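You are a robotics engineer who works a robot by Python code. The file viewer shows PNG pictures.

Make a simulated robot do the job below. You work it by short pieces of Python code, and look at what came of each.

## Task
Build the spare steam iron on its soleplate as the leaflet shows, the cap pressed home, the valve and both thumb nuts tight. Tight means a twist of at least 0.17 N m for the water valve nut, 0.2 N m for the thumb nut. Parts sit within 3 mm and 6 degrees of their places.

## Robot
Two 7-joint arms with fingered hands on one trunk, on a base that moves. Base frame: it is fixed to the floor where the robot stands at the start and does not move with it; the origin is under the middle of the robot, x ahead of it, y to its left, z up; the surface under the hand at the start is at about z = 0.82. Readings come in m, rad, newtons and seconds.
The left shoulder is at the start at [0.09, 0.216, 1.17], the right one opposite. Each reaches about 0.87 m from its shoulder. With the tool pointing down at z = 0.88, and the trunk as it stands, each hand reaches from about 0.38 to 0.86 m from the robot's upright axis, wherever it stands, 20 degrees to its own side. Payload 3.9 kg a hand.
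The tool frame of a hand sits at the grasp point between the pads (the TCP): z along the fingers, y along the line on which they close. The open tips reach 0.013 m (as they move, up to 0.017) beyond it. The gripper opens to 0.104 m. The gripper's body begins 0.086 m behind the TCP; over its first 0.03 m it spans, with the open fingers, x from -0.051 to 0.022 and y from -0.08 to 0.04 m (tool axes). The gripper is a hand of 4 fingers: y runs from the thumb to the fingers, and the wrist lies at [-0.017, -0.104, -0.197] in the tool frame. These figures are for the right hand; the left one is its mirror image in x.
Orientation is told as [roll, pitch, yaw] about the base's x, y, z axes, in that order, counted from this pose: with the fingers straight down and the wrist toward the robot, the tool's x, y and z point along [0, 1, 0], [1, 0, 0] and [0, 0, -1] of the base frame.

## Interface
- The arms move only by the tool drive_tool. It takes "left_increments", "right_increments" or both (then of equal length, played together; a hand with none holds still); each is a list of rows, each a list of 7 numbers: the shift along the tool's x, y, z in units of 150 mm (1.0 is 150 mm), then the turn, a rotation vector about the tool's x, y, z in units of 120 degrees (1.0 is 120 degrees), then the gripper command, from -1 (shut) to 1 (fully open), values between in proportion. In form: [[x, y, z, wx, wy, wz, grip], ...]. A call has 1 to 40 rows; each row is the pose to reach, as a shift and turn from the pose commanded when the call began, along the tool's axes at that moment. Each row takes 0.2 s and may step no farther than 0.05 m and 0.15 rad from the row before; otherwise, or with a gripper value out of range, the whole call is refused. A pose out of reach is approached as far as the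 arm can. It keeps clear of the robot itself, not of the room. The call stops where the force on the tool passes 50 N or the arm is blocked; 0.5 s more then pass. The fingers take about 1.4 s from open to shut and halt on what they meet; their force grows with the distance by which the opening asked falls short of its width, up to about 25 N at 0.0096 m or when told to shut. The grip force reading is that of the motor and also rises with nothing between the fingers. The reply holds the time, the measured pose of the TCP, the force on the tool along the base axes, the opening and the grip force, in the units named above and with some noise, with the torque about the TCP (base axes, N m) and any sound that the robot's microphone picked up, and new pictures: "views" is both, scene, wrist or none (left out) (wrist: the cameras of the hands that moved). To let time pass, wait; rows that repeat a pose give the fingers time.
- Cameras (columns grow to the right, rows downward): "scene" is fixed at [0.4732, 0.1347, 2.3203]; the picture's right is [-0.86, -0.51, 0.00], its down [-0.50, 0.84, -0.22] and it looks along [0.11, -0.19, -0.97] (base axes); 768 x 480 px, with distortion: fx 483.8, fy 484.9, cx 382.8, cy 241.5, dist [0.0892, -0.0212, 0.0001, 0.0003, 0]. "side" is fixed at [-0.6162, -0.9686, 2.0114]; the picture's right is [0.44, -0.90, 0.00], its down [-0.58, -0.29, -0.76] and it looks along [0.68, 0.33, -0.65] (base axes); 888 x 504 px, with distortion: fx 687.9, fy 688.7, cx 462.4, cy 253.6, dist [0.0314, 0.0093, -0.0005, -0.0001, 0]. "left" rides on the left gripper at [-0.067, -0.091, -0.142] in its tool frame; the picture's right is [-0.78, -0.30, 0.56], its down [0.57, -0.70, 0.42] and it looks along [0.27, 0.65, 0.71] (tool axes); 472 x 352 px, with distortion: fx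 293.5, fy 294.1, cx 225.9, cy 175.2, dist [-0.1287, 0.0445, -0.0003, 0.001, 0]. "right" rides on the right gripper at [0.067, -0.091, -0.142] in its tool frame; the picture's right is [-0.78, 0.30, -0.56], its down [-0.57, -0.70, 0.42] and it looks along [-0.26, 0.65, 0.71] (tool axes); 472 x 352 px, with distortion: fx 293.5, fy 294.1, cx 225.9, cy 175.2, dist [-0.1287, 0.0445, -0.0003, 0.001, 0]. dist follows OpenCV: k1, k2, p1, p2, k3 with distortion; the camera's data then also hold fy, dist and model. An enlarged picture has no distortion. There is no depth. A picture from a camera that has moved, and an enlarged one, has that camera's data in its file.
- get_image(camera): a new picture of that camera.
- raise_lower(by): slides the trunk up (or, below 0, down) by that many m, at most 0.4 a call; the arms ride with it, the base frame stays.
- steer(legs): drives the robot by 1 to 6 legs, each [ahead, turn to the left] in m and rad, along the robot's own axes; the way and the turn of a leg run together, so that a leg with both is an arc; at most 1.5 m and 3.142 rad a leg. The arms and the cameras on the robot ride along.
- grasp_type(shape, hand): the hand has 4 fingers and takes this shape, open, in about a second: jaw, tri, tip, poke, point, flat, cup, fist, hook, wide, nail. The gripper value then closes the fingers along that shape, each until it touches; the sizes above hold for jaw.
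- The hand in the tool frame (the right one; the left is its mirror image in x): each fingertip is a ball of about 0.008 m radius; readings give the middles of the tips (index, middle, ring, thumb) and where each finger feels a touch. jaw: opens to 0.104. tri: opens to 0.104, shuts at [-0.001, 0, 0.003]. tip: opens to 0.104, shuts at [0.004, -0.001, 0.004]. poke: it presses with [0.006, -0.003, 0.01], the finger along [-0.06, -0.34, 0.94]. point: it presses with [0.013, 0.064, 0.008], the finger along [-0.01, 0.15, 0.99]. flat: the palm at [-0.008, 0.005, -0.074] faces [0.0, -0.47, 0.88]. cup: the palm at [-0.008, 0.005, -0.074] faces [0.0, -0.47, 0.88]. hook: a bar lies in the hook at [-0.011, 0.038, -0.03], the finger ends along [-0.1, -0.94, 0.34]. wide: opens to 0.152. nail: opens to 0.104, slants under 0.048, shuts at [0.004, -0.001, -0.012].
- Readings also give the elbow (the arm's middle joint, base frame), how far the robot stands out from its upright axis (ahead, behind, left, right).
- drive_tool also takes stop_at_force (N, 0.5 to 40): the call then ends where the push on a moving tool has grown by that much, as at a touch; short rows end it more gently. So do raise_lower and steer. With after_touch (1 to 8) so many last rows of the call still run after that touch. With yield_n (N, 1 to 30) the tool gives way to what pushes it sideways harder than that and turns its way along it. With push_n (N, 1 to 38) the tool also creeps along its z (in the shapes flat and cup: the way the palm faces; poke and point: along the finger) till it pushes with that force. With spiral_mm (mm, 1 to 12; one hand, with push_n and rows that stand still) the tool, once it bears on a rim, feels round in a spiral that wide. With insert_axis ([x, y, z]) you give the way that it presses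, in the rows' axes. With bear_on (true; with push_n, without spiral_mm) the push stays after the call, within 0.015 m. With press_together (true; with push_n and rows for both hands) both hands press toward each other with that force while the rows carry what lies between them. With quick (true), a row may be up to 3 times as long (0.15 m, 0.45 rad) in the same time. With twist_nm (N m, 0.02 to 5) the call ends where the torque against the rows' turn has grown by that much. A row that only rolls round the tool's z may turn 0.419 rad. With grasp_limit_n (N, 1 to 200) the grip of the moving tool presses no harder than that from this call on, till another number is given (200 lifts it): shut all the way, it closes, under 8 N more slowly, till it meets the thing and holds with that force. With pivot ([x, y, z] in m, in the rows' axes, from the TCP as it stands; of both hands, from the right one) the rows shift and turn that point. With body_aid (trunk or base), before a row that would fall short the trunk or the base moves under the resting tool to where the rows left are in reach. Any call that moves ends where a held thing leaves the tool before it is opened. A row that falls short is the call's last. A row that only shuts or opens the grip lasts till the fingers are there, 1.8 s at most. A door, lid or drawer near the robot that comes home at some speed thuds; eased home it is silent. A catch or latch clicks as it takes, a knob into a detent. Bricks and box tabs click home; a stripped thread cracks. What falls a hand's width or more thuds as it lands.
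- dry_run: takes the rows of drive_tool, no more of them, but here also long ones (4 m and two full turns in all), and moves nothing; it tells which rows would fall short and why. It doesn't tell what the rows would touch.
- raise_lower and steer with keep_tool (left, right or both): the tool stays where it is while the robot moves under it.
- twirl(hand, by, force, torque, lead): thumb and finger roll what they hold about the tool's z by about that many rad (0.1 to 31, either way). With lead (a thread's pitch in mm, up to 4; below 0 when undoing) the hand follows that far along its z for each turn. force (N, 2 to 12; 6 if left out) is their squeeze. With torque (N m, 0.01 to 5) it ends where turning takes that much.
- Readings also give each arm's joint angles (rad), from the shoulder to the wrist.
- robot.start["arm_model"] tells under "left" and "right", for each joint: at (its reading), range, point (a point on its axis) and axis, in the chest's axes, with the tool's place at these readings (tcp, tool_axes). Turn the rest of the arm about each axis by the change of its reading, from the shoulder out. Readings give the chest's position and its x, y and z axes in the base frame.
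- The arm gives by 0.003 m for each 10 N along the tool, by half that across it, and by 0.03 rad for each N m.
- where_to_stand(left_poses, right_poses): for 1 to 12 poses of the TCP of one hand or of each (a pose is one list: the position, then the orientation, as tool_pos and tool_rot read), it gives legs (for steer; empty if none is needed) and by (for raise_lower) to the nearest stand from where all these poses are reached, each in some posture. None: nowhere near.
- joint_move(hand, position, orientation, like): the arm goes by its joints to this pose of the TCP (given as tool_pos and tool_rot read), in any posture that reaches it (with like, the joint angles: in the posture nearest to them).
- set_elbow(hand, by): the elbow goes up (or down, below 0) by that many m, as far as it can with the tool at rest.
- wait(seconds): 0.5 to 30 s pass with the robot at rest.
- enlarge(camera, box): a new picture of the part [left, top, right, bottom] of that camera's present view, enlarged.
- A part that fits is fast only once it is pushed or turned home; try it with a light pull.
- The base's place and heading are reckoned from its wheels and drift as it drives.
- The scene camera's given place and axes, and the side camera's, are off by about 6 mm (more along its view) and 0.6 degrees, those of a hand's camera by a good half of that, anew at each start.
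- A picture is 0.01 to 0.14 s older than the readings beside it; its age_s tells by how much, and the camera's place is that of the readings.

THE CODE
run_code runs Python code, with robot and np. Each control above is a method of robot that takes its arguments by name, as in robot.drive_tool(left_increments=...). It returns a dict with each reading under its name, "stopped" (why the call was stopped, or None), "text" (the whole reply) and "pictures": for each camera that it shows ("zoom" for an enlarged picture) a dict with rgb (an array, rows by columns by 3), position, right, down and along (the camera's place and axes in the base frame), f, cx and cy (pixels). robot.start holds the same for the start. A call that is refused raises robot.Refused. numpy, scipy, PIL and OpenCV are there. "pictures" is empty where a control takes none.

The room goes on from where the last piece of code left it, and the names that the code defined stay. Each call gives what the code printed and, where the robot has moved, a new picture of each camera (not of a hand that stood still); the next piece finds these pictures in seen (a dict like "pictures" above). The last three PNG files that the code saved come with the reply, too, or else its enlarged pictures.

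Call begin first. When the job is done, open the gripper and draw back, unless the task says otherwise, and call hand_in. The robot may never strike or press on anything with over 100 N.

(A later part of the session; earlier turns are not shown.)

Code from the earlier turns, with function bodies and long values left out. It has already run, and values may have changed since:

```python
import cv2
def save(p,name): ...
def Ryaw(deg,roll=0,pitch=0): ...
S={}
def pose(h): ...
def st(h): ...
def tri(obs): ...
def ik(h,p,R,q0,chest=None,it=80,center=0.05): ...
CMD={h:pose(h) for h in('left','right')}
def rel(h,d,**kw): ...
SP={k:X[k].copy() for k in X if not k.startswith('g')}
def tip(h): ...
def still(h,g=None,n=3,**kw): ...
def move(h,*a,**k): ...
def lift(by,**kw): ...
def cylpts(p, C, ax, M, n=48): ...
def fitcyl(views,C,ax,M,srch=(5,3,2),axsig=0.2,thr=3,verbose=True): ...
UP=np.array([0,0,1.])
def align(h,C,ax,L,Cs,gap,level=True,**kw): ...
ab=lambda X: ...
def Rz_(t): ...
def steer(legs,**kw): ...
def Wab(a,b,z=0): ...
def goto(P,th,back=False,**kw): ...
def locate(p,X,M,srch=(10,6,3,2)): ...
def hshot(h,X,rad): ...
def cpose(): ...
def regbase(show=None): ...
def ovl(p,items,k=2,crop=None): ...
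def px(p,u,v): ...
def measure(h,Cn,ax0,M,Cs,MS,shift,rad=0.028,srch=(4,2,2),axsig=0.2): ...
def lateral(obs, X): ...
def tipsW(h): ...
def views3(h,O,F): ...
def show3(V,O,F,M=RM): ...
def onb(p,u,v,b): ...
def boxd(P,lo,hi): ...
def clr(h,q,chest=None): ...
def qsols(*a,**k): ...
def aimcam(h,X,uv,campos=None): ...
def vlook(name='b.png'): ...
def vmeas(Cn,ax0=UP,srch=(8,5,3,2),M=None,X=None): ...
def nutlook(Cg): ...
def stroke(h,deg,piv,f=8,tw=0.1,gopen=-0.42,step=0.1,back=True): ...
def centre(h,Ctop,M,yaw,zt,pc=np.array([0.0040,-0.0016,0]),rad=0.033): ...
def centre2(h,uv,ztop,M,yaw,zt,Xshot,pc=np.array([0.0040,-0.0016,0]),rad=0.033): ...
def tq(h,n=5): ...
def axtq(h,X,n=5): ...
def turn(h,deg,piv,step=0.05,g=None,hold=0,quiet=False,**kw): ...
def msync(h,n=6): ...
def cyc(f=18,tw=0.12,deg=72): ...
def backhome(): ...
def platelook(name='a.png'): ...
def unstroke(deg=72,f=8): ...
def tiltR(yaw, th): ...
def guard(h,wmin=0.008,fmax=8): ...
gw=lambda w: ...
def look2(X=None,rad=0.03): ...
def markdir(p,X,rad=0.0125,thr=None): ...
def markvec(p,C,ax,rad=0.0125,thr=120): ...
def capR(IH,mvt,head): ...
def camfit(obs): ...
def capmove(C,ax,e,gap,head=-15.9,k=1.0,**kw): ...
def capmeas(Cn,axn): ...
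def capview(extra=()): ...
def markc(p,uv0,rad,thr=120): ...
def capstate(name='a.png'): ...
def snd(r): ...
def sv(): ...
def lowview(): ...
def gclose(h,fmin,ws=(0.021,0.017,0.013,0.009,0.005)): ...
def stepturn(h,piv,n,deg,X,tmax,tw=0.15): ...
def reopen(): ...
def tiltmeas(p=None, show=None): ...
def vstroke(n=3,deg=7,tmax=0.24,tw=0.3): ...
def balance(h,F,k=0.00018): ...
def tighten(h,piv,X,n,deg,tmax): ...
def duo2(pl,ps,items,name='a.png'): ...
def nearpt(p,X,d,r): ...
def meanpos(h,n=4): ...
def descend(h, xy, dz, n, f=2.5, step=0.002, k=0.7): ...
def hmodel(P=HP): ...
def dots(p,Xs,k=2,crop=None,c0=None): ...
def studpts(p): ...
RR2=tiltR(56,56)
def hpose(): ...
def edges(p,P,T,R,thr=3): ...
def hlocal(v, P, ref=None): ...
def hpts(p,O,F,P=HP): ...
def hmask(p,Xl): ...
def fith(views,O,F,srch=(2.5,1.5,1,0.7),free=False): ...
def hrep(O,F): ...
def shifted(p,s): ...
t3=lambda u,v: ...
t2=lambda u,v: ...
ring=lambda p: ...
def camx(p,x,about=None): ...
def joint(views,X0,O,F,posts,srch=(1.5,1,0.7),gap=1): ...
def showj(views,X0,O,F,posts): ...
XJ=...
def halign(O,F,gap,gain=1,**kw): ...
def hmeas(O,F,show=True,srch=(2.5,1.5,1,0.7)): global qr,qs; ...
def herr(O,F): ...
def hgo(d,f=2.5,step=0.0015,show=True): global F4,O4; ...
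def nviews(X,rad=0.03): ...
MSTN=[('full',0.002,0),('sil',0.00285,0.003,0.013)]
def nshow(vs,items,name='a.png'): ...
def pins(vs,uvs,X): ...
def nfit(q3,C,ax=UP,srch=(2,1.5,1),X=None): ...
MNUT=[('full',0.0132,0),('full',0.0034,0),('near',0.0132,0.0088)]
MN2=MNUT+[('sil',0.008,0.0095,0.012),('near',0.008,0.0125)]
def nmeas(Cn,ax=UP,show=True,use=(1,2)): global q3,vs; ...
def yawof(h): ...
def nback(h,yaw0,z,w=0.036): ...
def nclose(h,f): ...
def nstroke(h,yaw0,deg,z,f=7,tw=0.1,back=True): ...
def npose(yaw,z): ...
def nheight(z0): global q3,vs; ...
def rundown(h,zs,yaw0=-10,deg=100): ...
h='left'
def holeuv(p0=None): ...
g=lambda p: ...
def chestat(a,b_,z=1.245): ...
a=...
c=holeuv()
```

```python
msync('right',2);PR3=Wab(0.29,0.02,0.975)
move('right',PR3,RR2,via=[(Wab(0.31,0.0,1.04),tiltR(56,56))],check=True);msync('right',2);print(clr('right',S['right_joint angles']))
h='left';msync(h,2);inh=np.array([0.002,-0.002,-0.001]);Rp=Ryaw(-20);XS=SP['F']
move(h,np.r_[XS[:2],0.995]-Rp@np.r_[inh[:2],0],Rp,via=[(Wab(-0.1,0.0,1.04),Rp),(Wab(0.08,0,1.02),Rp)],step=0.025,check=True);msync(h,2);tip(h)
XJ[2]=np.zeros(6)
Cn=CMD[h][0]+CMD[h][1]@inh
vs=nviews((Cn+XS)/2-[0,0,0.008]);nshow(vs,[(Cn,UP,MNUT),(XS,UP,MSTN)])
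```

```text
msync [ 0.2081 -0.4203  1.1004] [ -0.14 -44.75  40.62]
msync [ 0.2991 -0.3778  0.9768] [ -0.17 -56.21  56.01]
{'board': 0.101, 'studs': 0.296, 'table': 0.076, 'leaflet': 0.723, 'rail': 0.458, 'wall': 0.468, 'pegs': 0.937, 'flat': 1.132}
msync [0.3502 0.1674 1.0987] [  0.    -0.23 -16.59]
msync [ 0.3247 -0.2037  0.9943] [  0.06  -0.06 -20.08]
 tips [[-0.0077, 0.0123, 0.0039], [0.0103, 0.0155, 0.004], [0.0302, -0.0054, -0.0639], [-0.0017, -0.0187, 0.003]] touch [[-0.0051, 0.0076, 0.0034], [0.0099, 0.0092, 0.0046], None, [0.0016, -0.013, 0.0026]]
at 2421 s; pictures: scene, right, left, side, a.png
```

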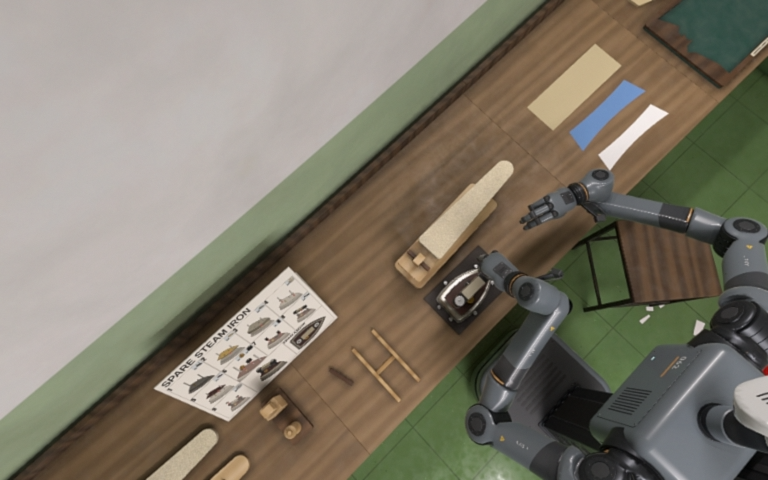

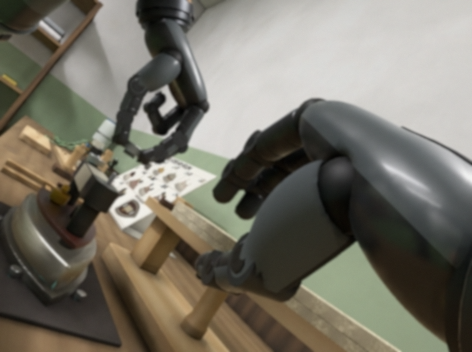

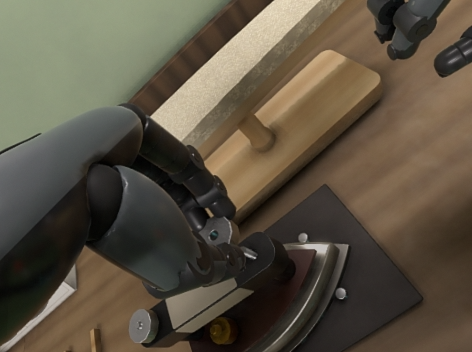

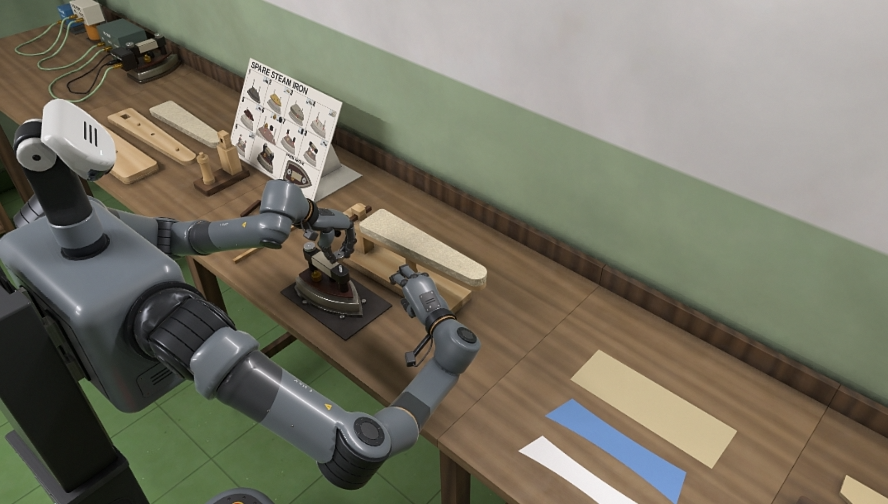

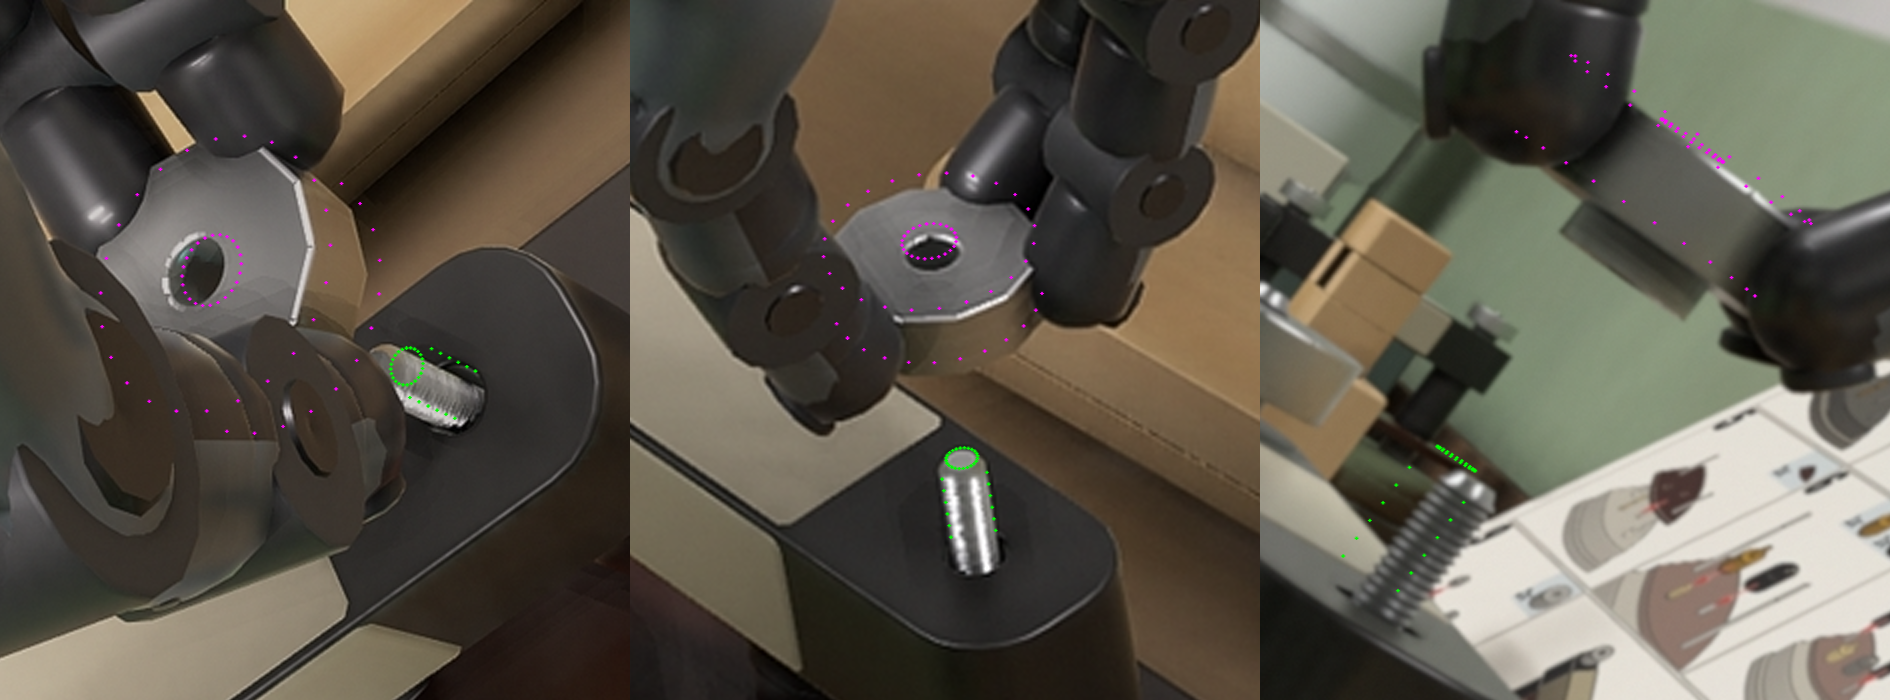

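```python
q3=pins(vs,[(388,362),(961,459),(1478,483)],XS)
SH=[q['position']-p['position'] for p,q in zip(vs,q3)]
Ct,res=tri([(q3[0],px(vs[0],195,271)),(q3[1],px(vs[1],931-630,252))]);print(Ct,res)
C,ax=nfit(q3,Ct,srch=(2,1.5,1,0.7));nshow(q3,[(C,ax,MN2),(XS,UP,MSTN)],'b.png')
inh=CMD[h][1].T@(C-SH[0]-CMD[h][0]);print('inh',inh*1000)
Cn=align(h,C,ax,0.012,XS,0.008);msync(h,2)
C,ax=nmeas(Cn)
```

```text
pin shift [-1.39 -0.96 -1.09]
pin shift [0.12 0.01 0.12]
pin shift [-2.43  1.61  0.8 ]
[ 0.3248 -0.2004  0.9925] [0.0001 0.0001]
fit C [ 0.3248 -0.2005  0.9923] tilt xy deg [1.  1.1] med res px 0.49
 bottom - stud [ 0.92  0.27 21.83]
inh [ 4.4465 -0.0504  0.8789]
msync [ 0.3237 -0.2027  0.9808] [  1.55  -0.52 -20.25]
fit C [ 0.3243 -0.1995  0.9786] tilt xy deg [ 0.7 -1.8] med res px 0.32
 bottom - stud [0.52 1.87 8.08]
at 2422 s; pictures: scene, left, side, b.png, a.png
```

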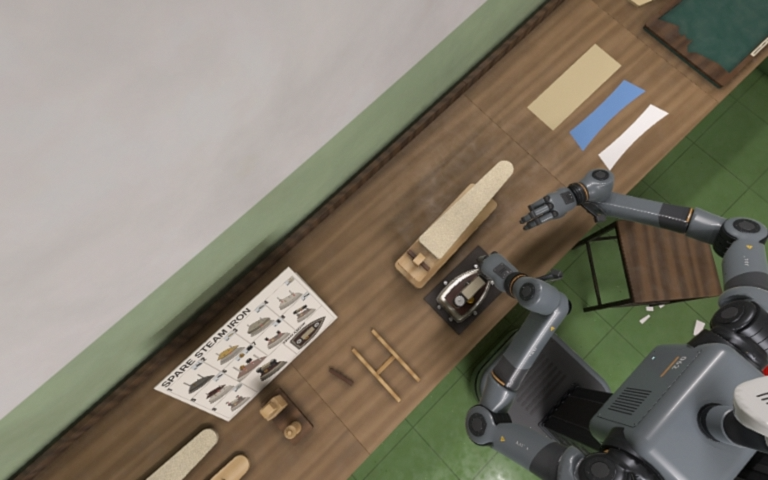

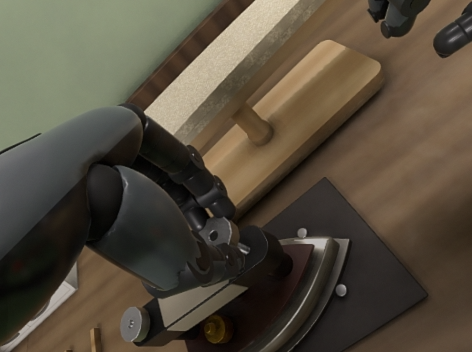

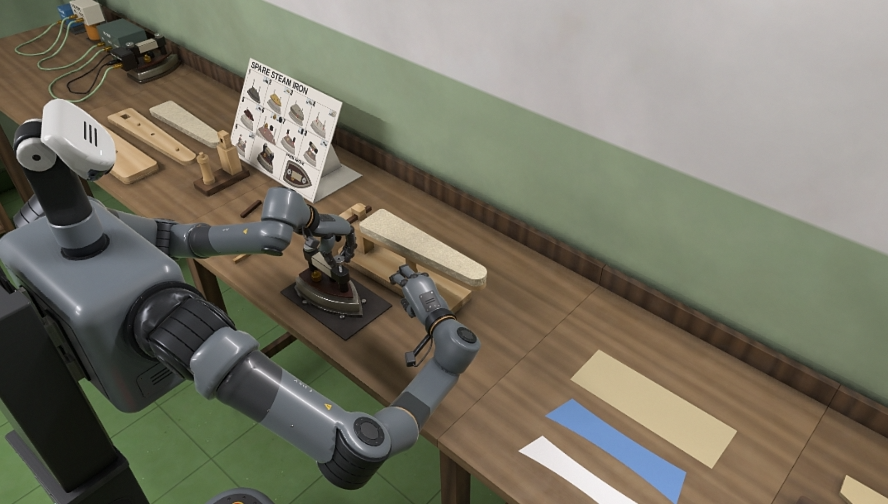

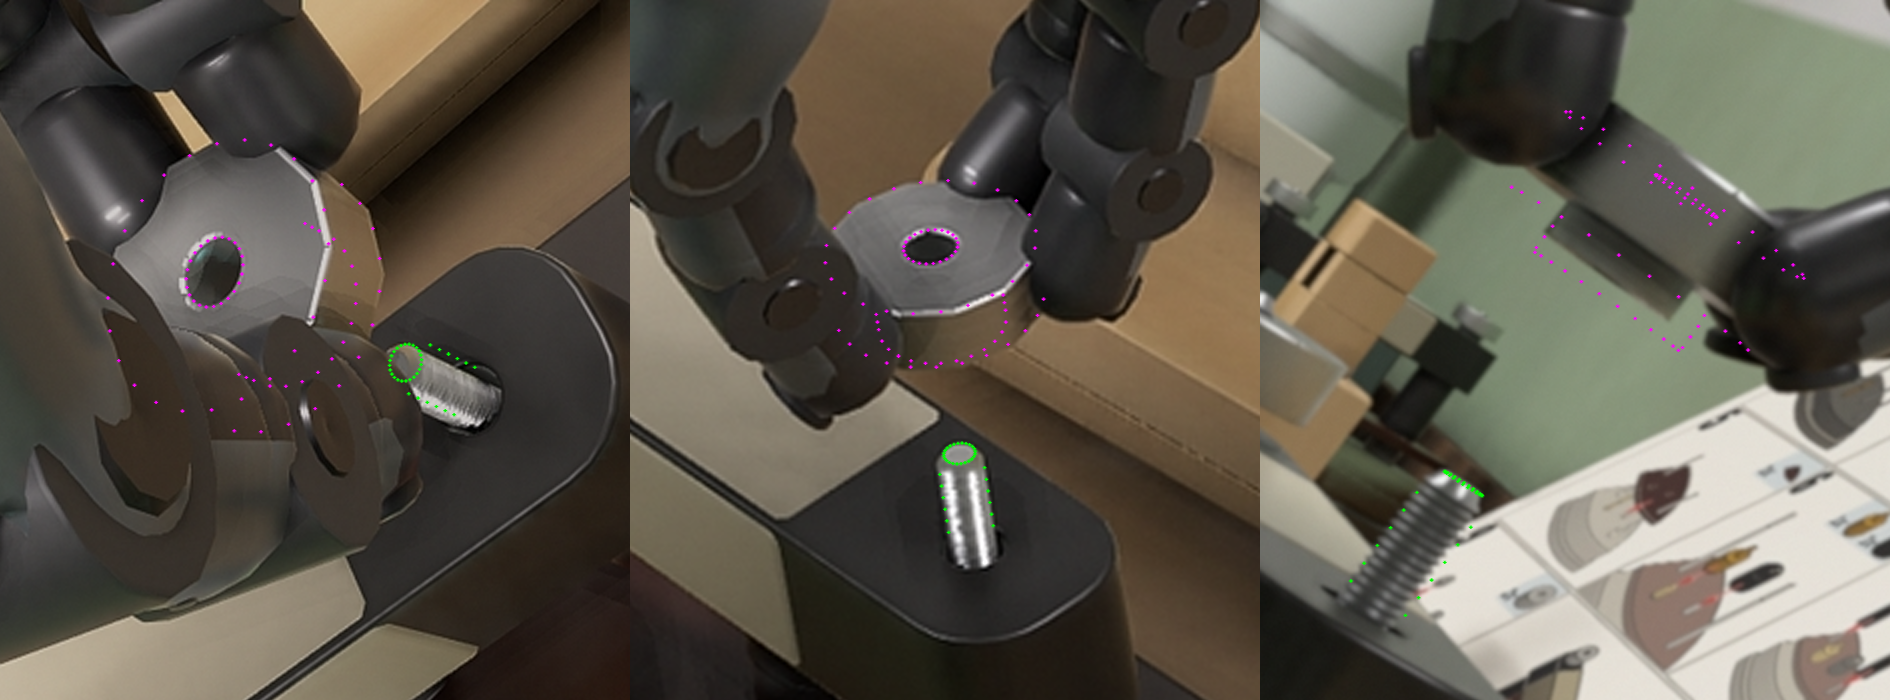

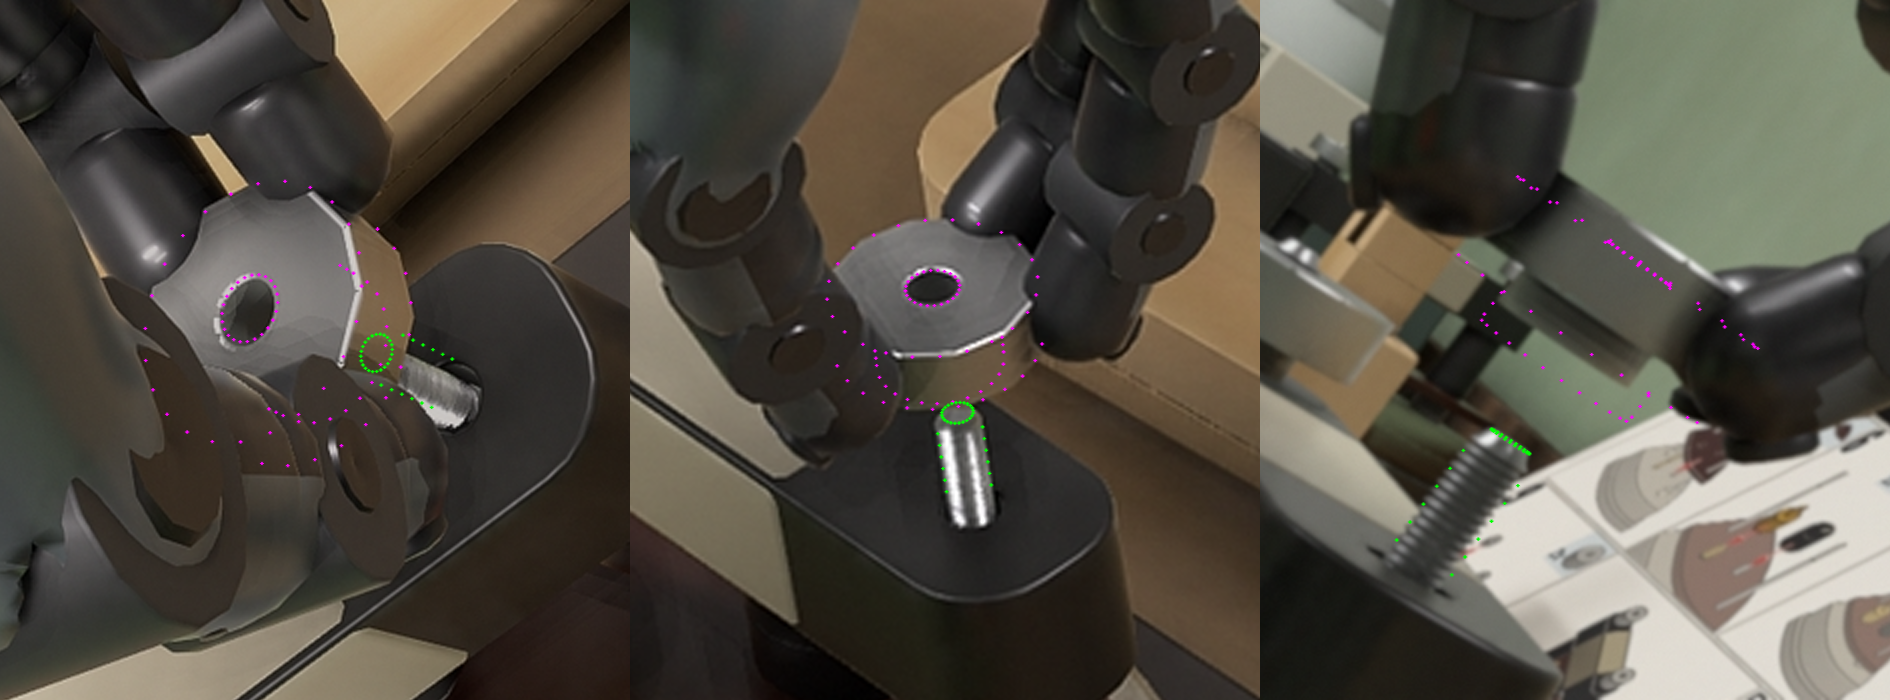

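```python
_cyl=cylpts
def cylpts(p,C,ax,M,n=48):
    if isinstance(M,dict):M=M[p['cam']]
    return _cyl(p,C,ax,M,n)
MNV={'left':MNUT,'side':MNUT,'right':[('near',0.0132,0.0002),('near',0.0132,0.0088),('sil',0.0075,0.0098,0.0118),('sil',0.0075,0.0095,0.012),('sil',0.0075,0.010,0.0115),('near',0.0075,0.0125)]}
def nfit(q3,C,ax=UP,srch=(2,1.5,1),X=None):
    C,ax=fitcyl(q3,C,ax,MNV,srch=srch);X=XS if X is None else X
    print(' bottom - stud',((C-ax*0.012-X)*1000).round(2));return C,ax
Ct,res=tri([(q3[1],px(vs[1],933-630,286)),(q3[2],px(vs[2],1648-1260,238))]);print(Ct,res)
C,ax=nfit(q3[1:],Ct,srch=(1.5,1,0.7));nshow(q3,[(C,ax,MNV),(XS,UP,MSTN)])
```

```text
[ 0.3224 -0.2012  0.981 ] [0. 0.]
fit C [ 0.3221 -0.2013  0.9811] tilt xy deg [ 0.5 -0.2] med res px 0.29
 bottom - stud [-1.66 -0.32 10.56]
at 2422 s; pictures: a.png
```

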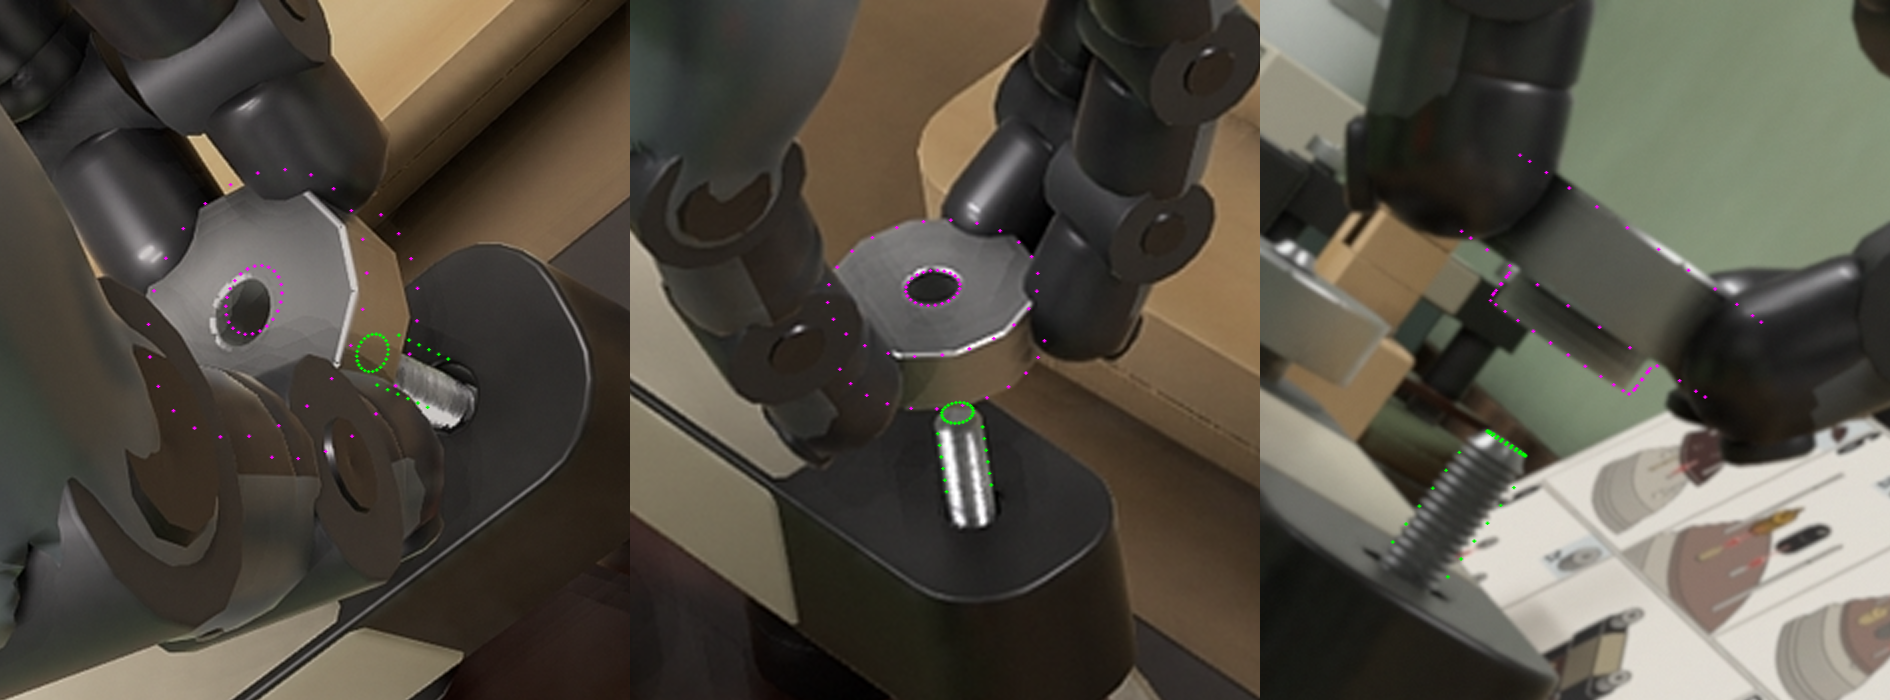

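```python
def nmeas(Cn,ax=UP,show=True,use=(1,2)):
    global vs,q3
    vs=nviews((Cn+XS)/2-[0,0,0.004]);q3=[shifted(p,s) for p,s in zip(vs,SH)]
    C,ax=nfit([q3[i] for i in use],Cn,ax,srch=(4,3,2,1.5,1))
    if show:nshow(q3,[(C,ax,MNV),(XS,UP,MSTN)])
    return C,ax
ok=False
for i in range(5):
    e=C-ax*0.012-XS
    if np.linalg.norm(e[:2])<0.0006 and e[2]<0.0045:ok=True;break
    d=np.r_[-0.7*e[:2],0.0035-e[2]];rel(h,d,step=0.003);C,ax=nmeas(C+d,ax,False)
nshow(q3,[(C,ax,MNV),(XS,UP,MSTN)],'b.png')
if ok:
    z0=pose(h)[0][2];r=rel(h,[0,0,-0.017],step=0.001,stop_at_force=1.8);st(h)
    C,ax=nmeas(C+[0,0,pose(h)[0][2]-z0],ax)
```

```text
fit C [ 0.3227 -0.2015  0.9746] tilt xy deg [0.4 0.3] med res px 0.29
 bottom - stud [-1.04 -0.6   4.08]
fit C [ 0.3238 -0.2004  0.9729] tilt xy deg [0.6 0.3] med res px 0.45
 bottom - stud [0.05 0.5  2.4 ]
STOPPED stopped in row 15 (left hand): the force on the tool changed by as much as was asked; the commanded pose now lies on the row's line, as far along as the tool got
left pos [ 0.3255 -0.2047  0.9607] rpy [  1.55  -0.52 -20.25] F [1.0, -2.2, -0.9] T [0.01, -0.04, -0.08] w 0.0117 gf 8.0 stop stopped in row 15 (left hand): the force on the tool changed by as much as was asked; the commanded pose now lies on the row's line, as far along as the tool got
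fit C [ 0.3236 -0.2011  0.9601] tilt xy deg [-0.6  0.4] med res px 0.46
 bottom - stud [  0.05  -0.21 -10.36]
at 2428 s; pictures: scene, left, side, b.png, a.png
```

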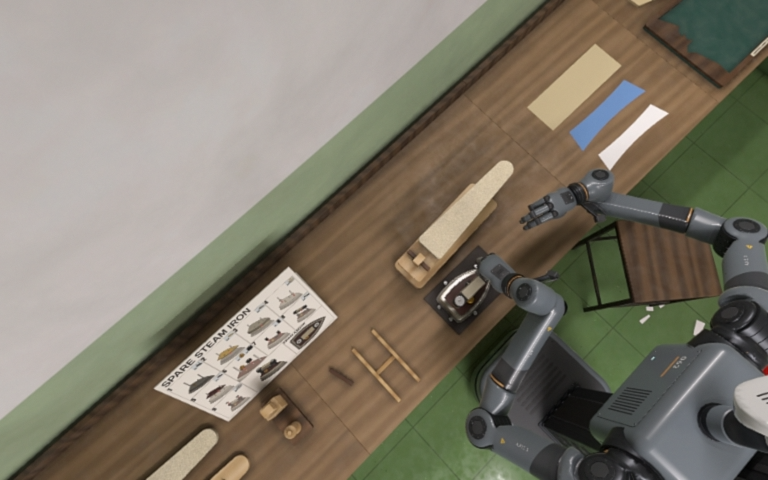

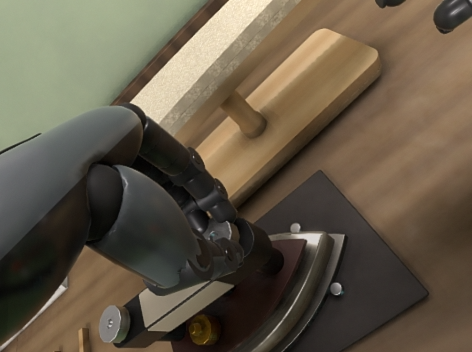

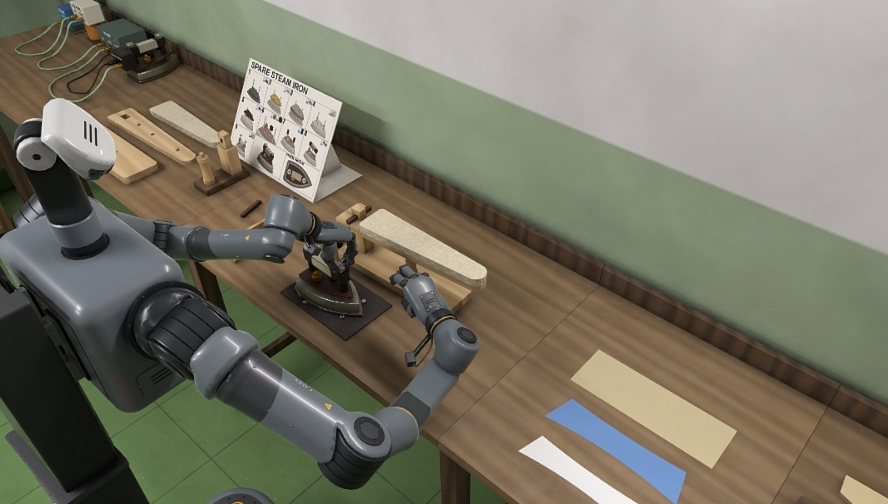

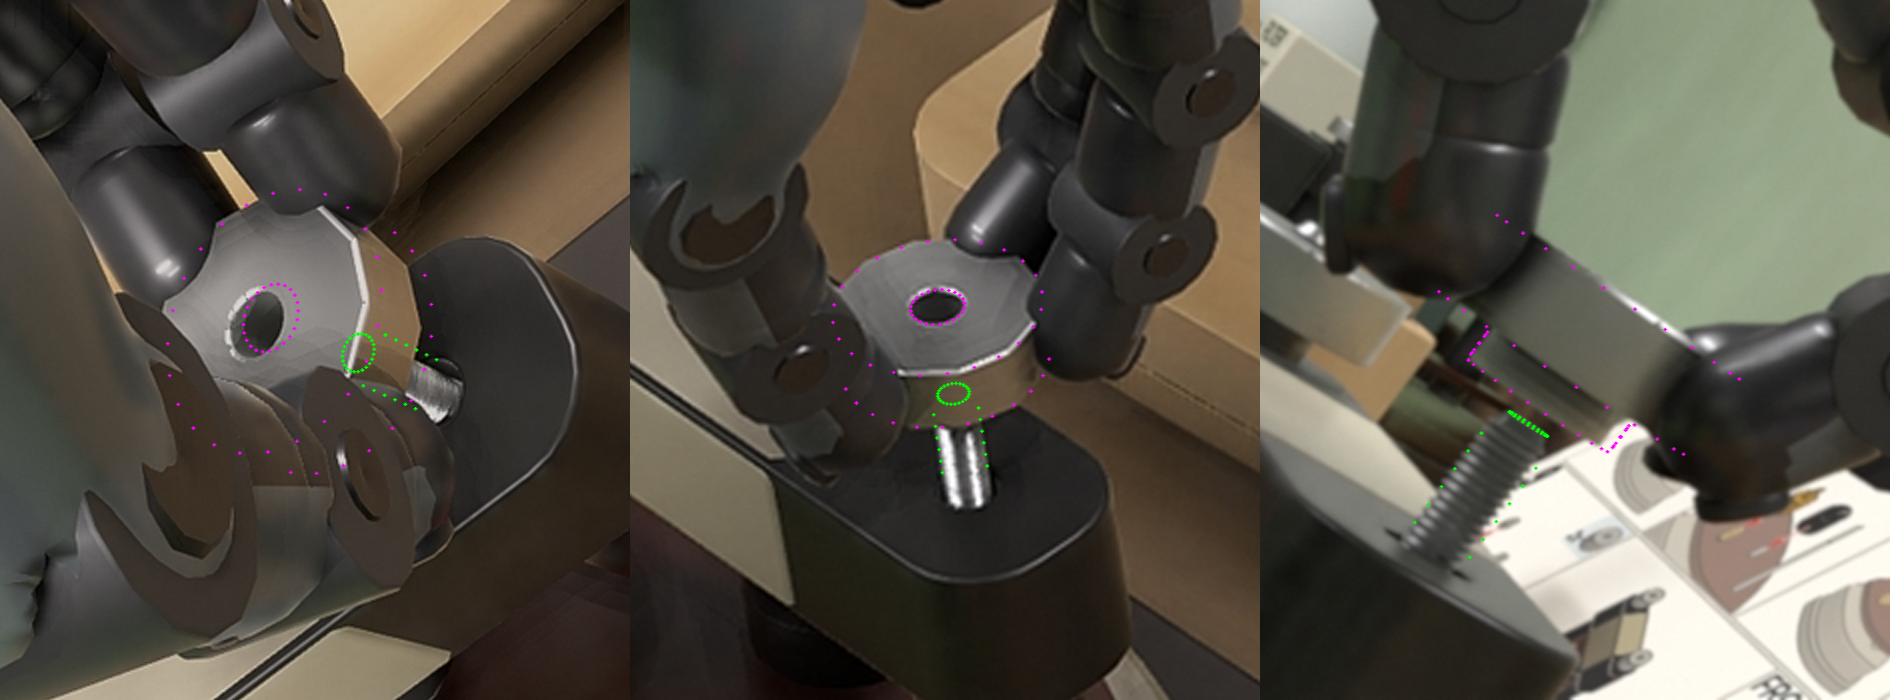

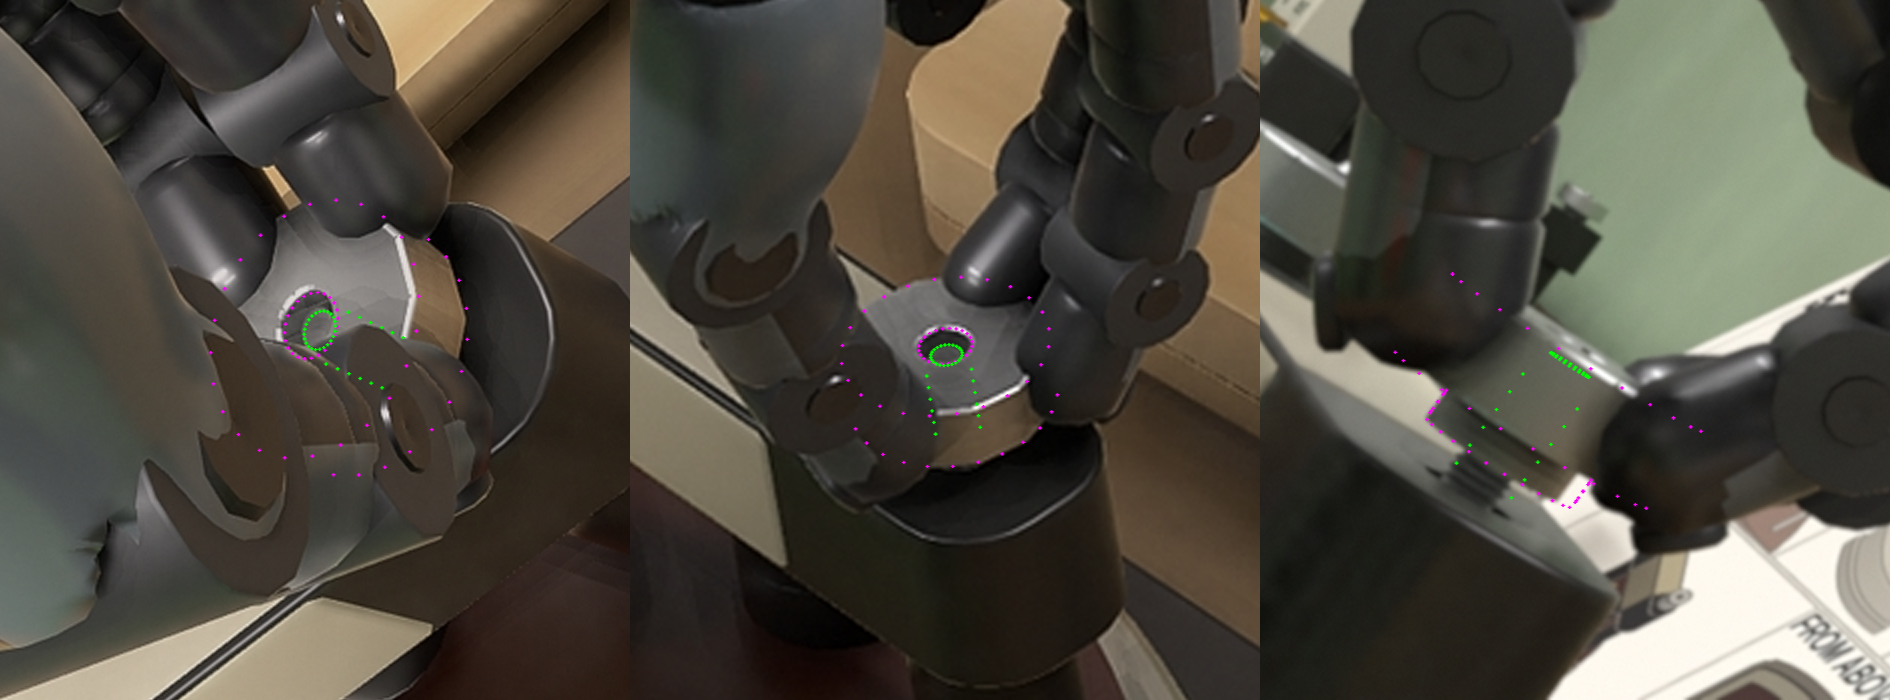

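```python
tip(h);balance(h,np.array([1.0,-2.2,0]));T,F=tq(h,3);print(F)
r=turn(h,100,[0.0018,-0.001,0.0],step=0.06,push_n=2,twist_nm=0.12);print(snd(r));tip(h)
T,F=tq(h,3);print(T,F);pA=pose(h)
for i in range(6):
    rel(h,[0,0,0.0008]);T,F=tq(h,3);print(np.round(S['left_tool_pos'],4),F.round(1))
    if F[2]<-1.5:break
C,ax=nmeas(C,UP)
```

```text
tips [[-0.0079, 0.0102, 0.0042], [0.0105, 0.0114, 0.0039], [0.0302, -0.0054, -0.0639], [-0.0011, -0.0154, 0.0032]] touch [[-0.0055, 0.0065, 0.0043], [0.0095, 0.01, 0.004], None, [-0.0006, -0.0125, 0.0025]]
[ 0.6333 -1.2    -1.9   ]
turned cw 99.5 | None | {}
left pos [ 0.3221 -0.1994  0.9593] rpy [   1.72   -0.92 -119.78] F [-3.2, 4.0, 1.0] T [0.03, 0.0, 0.03] w 0.0109 gf 7.9 stop None
[]
 tips [[-0.0079, 0.0102, 0.0042], [0.0113, 0.0112, 0.0041], [0.0302, -0.0054, -0.0639], [-0.0018, -0.0171, 0.0028]] touch [[-0.0061, 0.0077, 0.0047], [0.01, 0.0101, 0.0036], None, [0.0001, -0.014, 0.0036]]
[0.04 0.   0.05] [-3.9333  4.0333  0.8   ]
[ 0.3221 -0.199   0.9594] [-4.2  5.1  0.5]
[ 0.3221 -0.1991  0.9597] [-4.3  5.  -1. ]
[ 0.3221 -0.1992  0.9597] [-4.2  5.4 -0.9]
[ 0.3223 -0.1996  0.9607] [-4.6  4.7 -3.3]
fit C [ 0.3248 -0.1994  0.9591] tilt xy deg [1.  0.5] med res px 0.27
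 bottom - stud [  0.94   1.44 -11.4 ]
at 2441 s; pictures: scene, left, side, a.png
```

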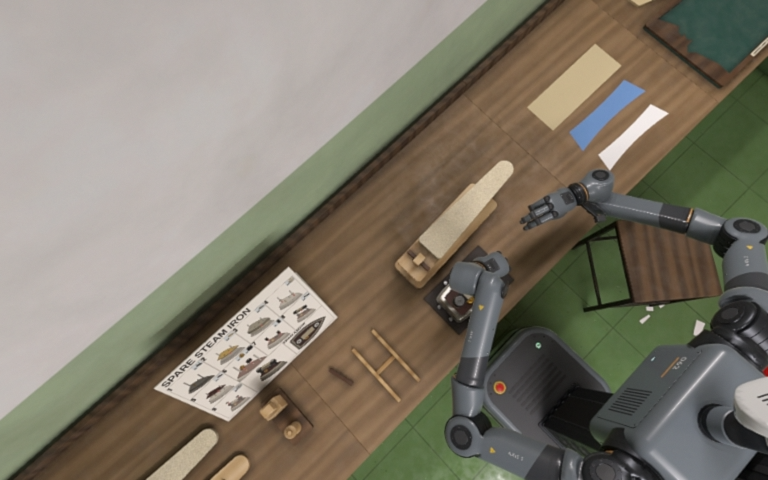

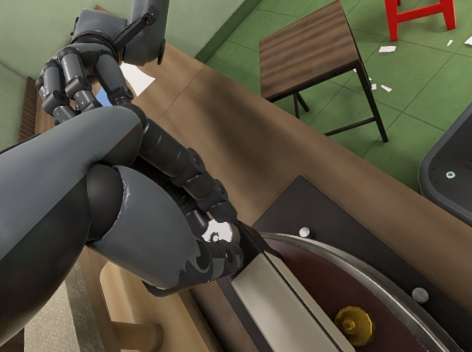

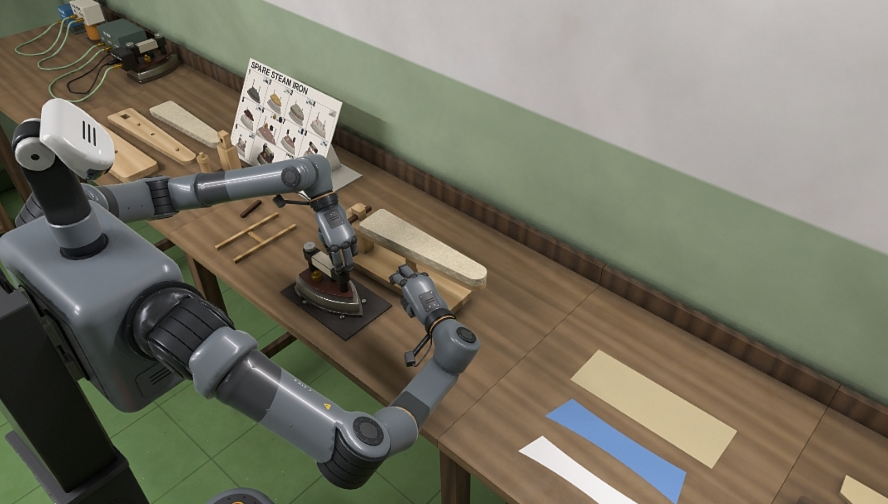

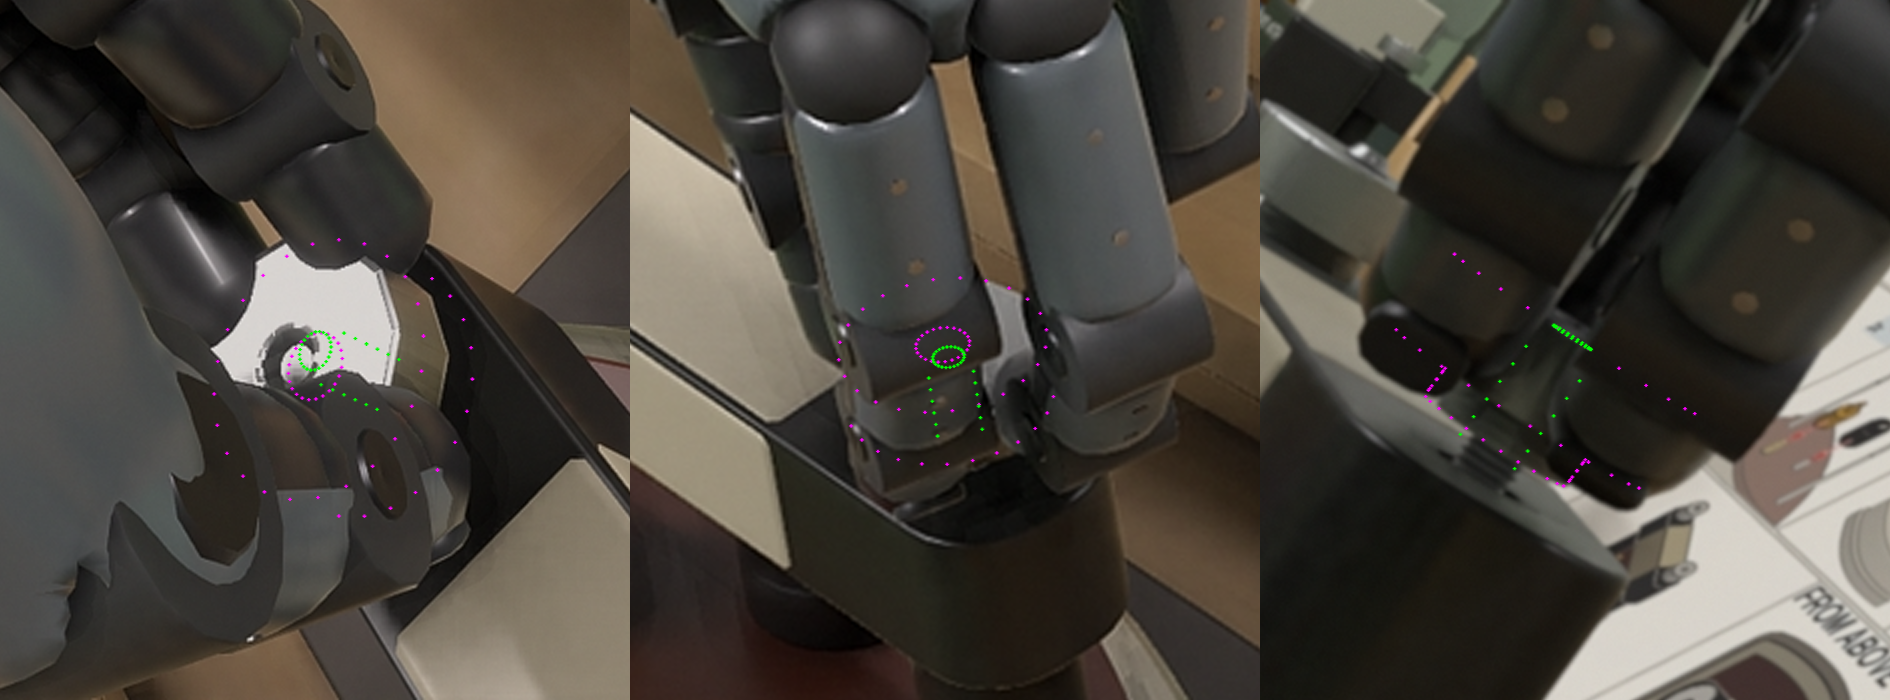

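```python
XH=np.array([0.3255,-0.2012,0]);TL=0
still(h,g=gw(0.03),n=2);nback(h,-15,0.9595,w=0.038);msync(h,3)
def nlocal(zn):
    p=hshot(h,np.r_[XS[:2],zn],0.025);X=locate(p,np.r_[XH[:2],zn]+[0,0,0],MNUT,srch=(5,3,2,1))
    print('nut in hand frame',X.round(4),'in tool',(CMD[h][1].T@(X-CMD[h][0])*1000).round(2));return X,p
X,p=nlocal(0.96);save(ovl(p,[(X,UP,MNUT)],2),'b.png');C=nheight(0.9597)
```

```text
msync [ 0.3263 -0.2057  0.9598] [ -0.17  -0.29 -15.48]
nut in hand frame [ 0.3272 -0.2001  0.96  ] in tool [ 5.58 -0.6  -0.19]
fit C [ 0.3236 -0.2012  0.9598] tilt xy deg [-0. -0.] med res px 0.34
at 2449 s; pictures: scene, left, side, b.png, a.png
```

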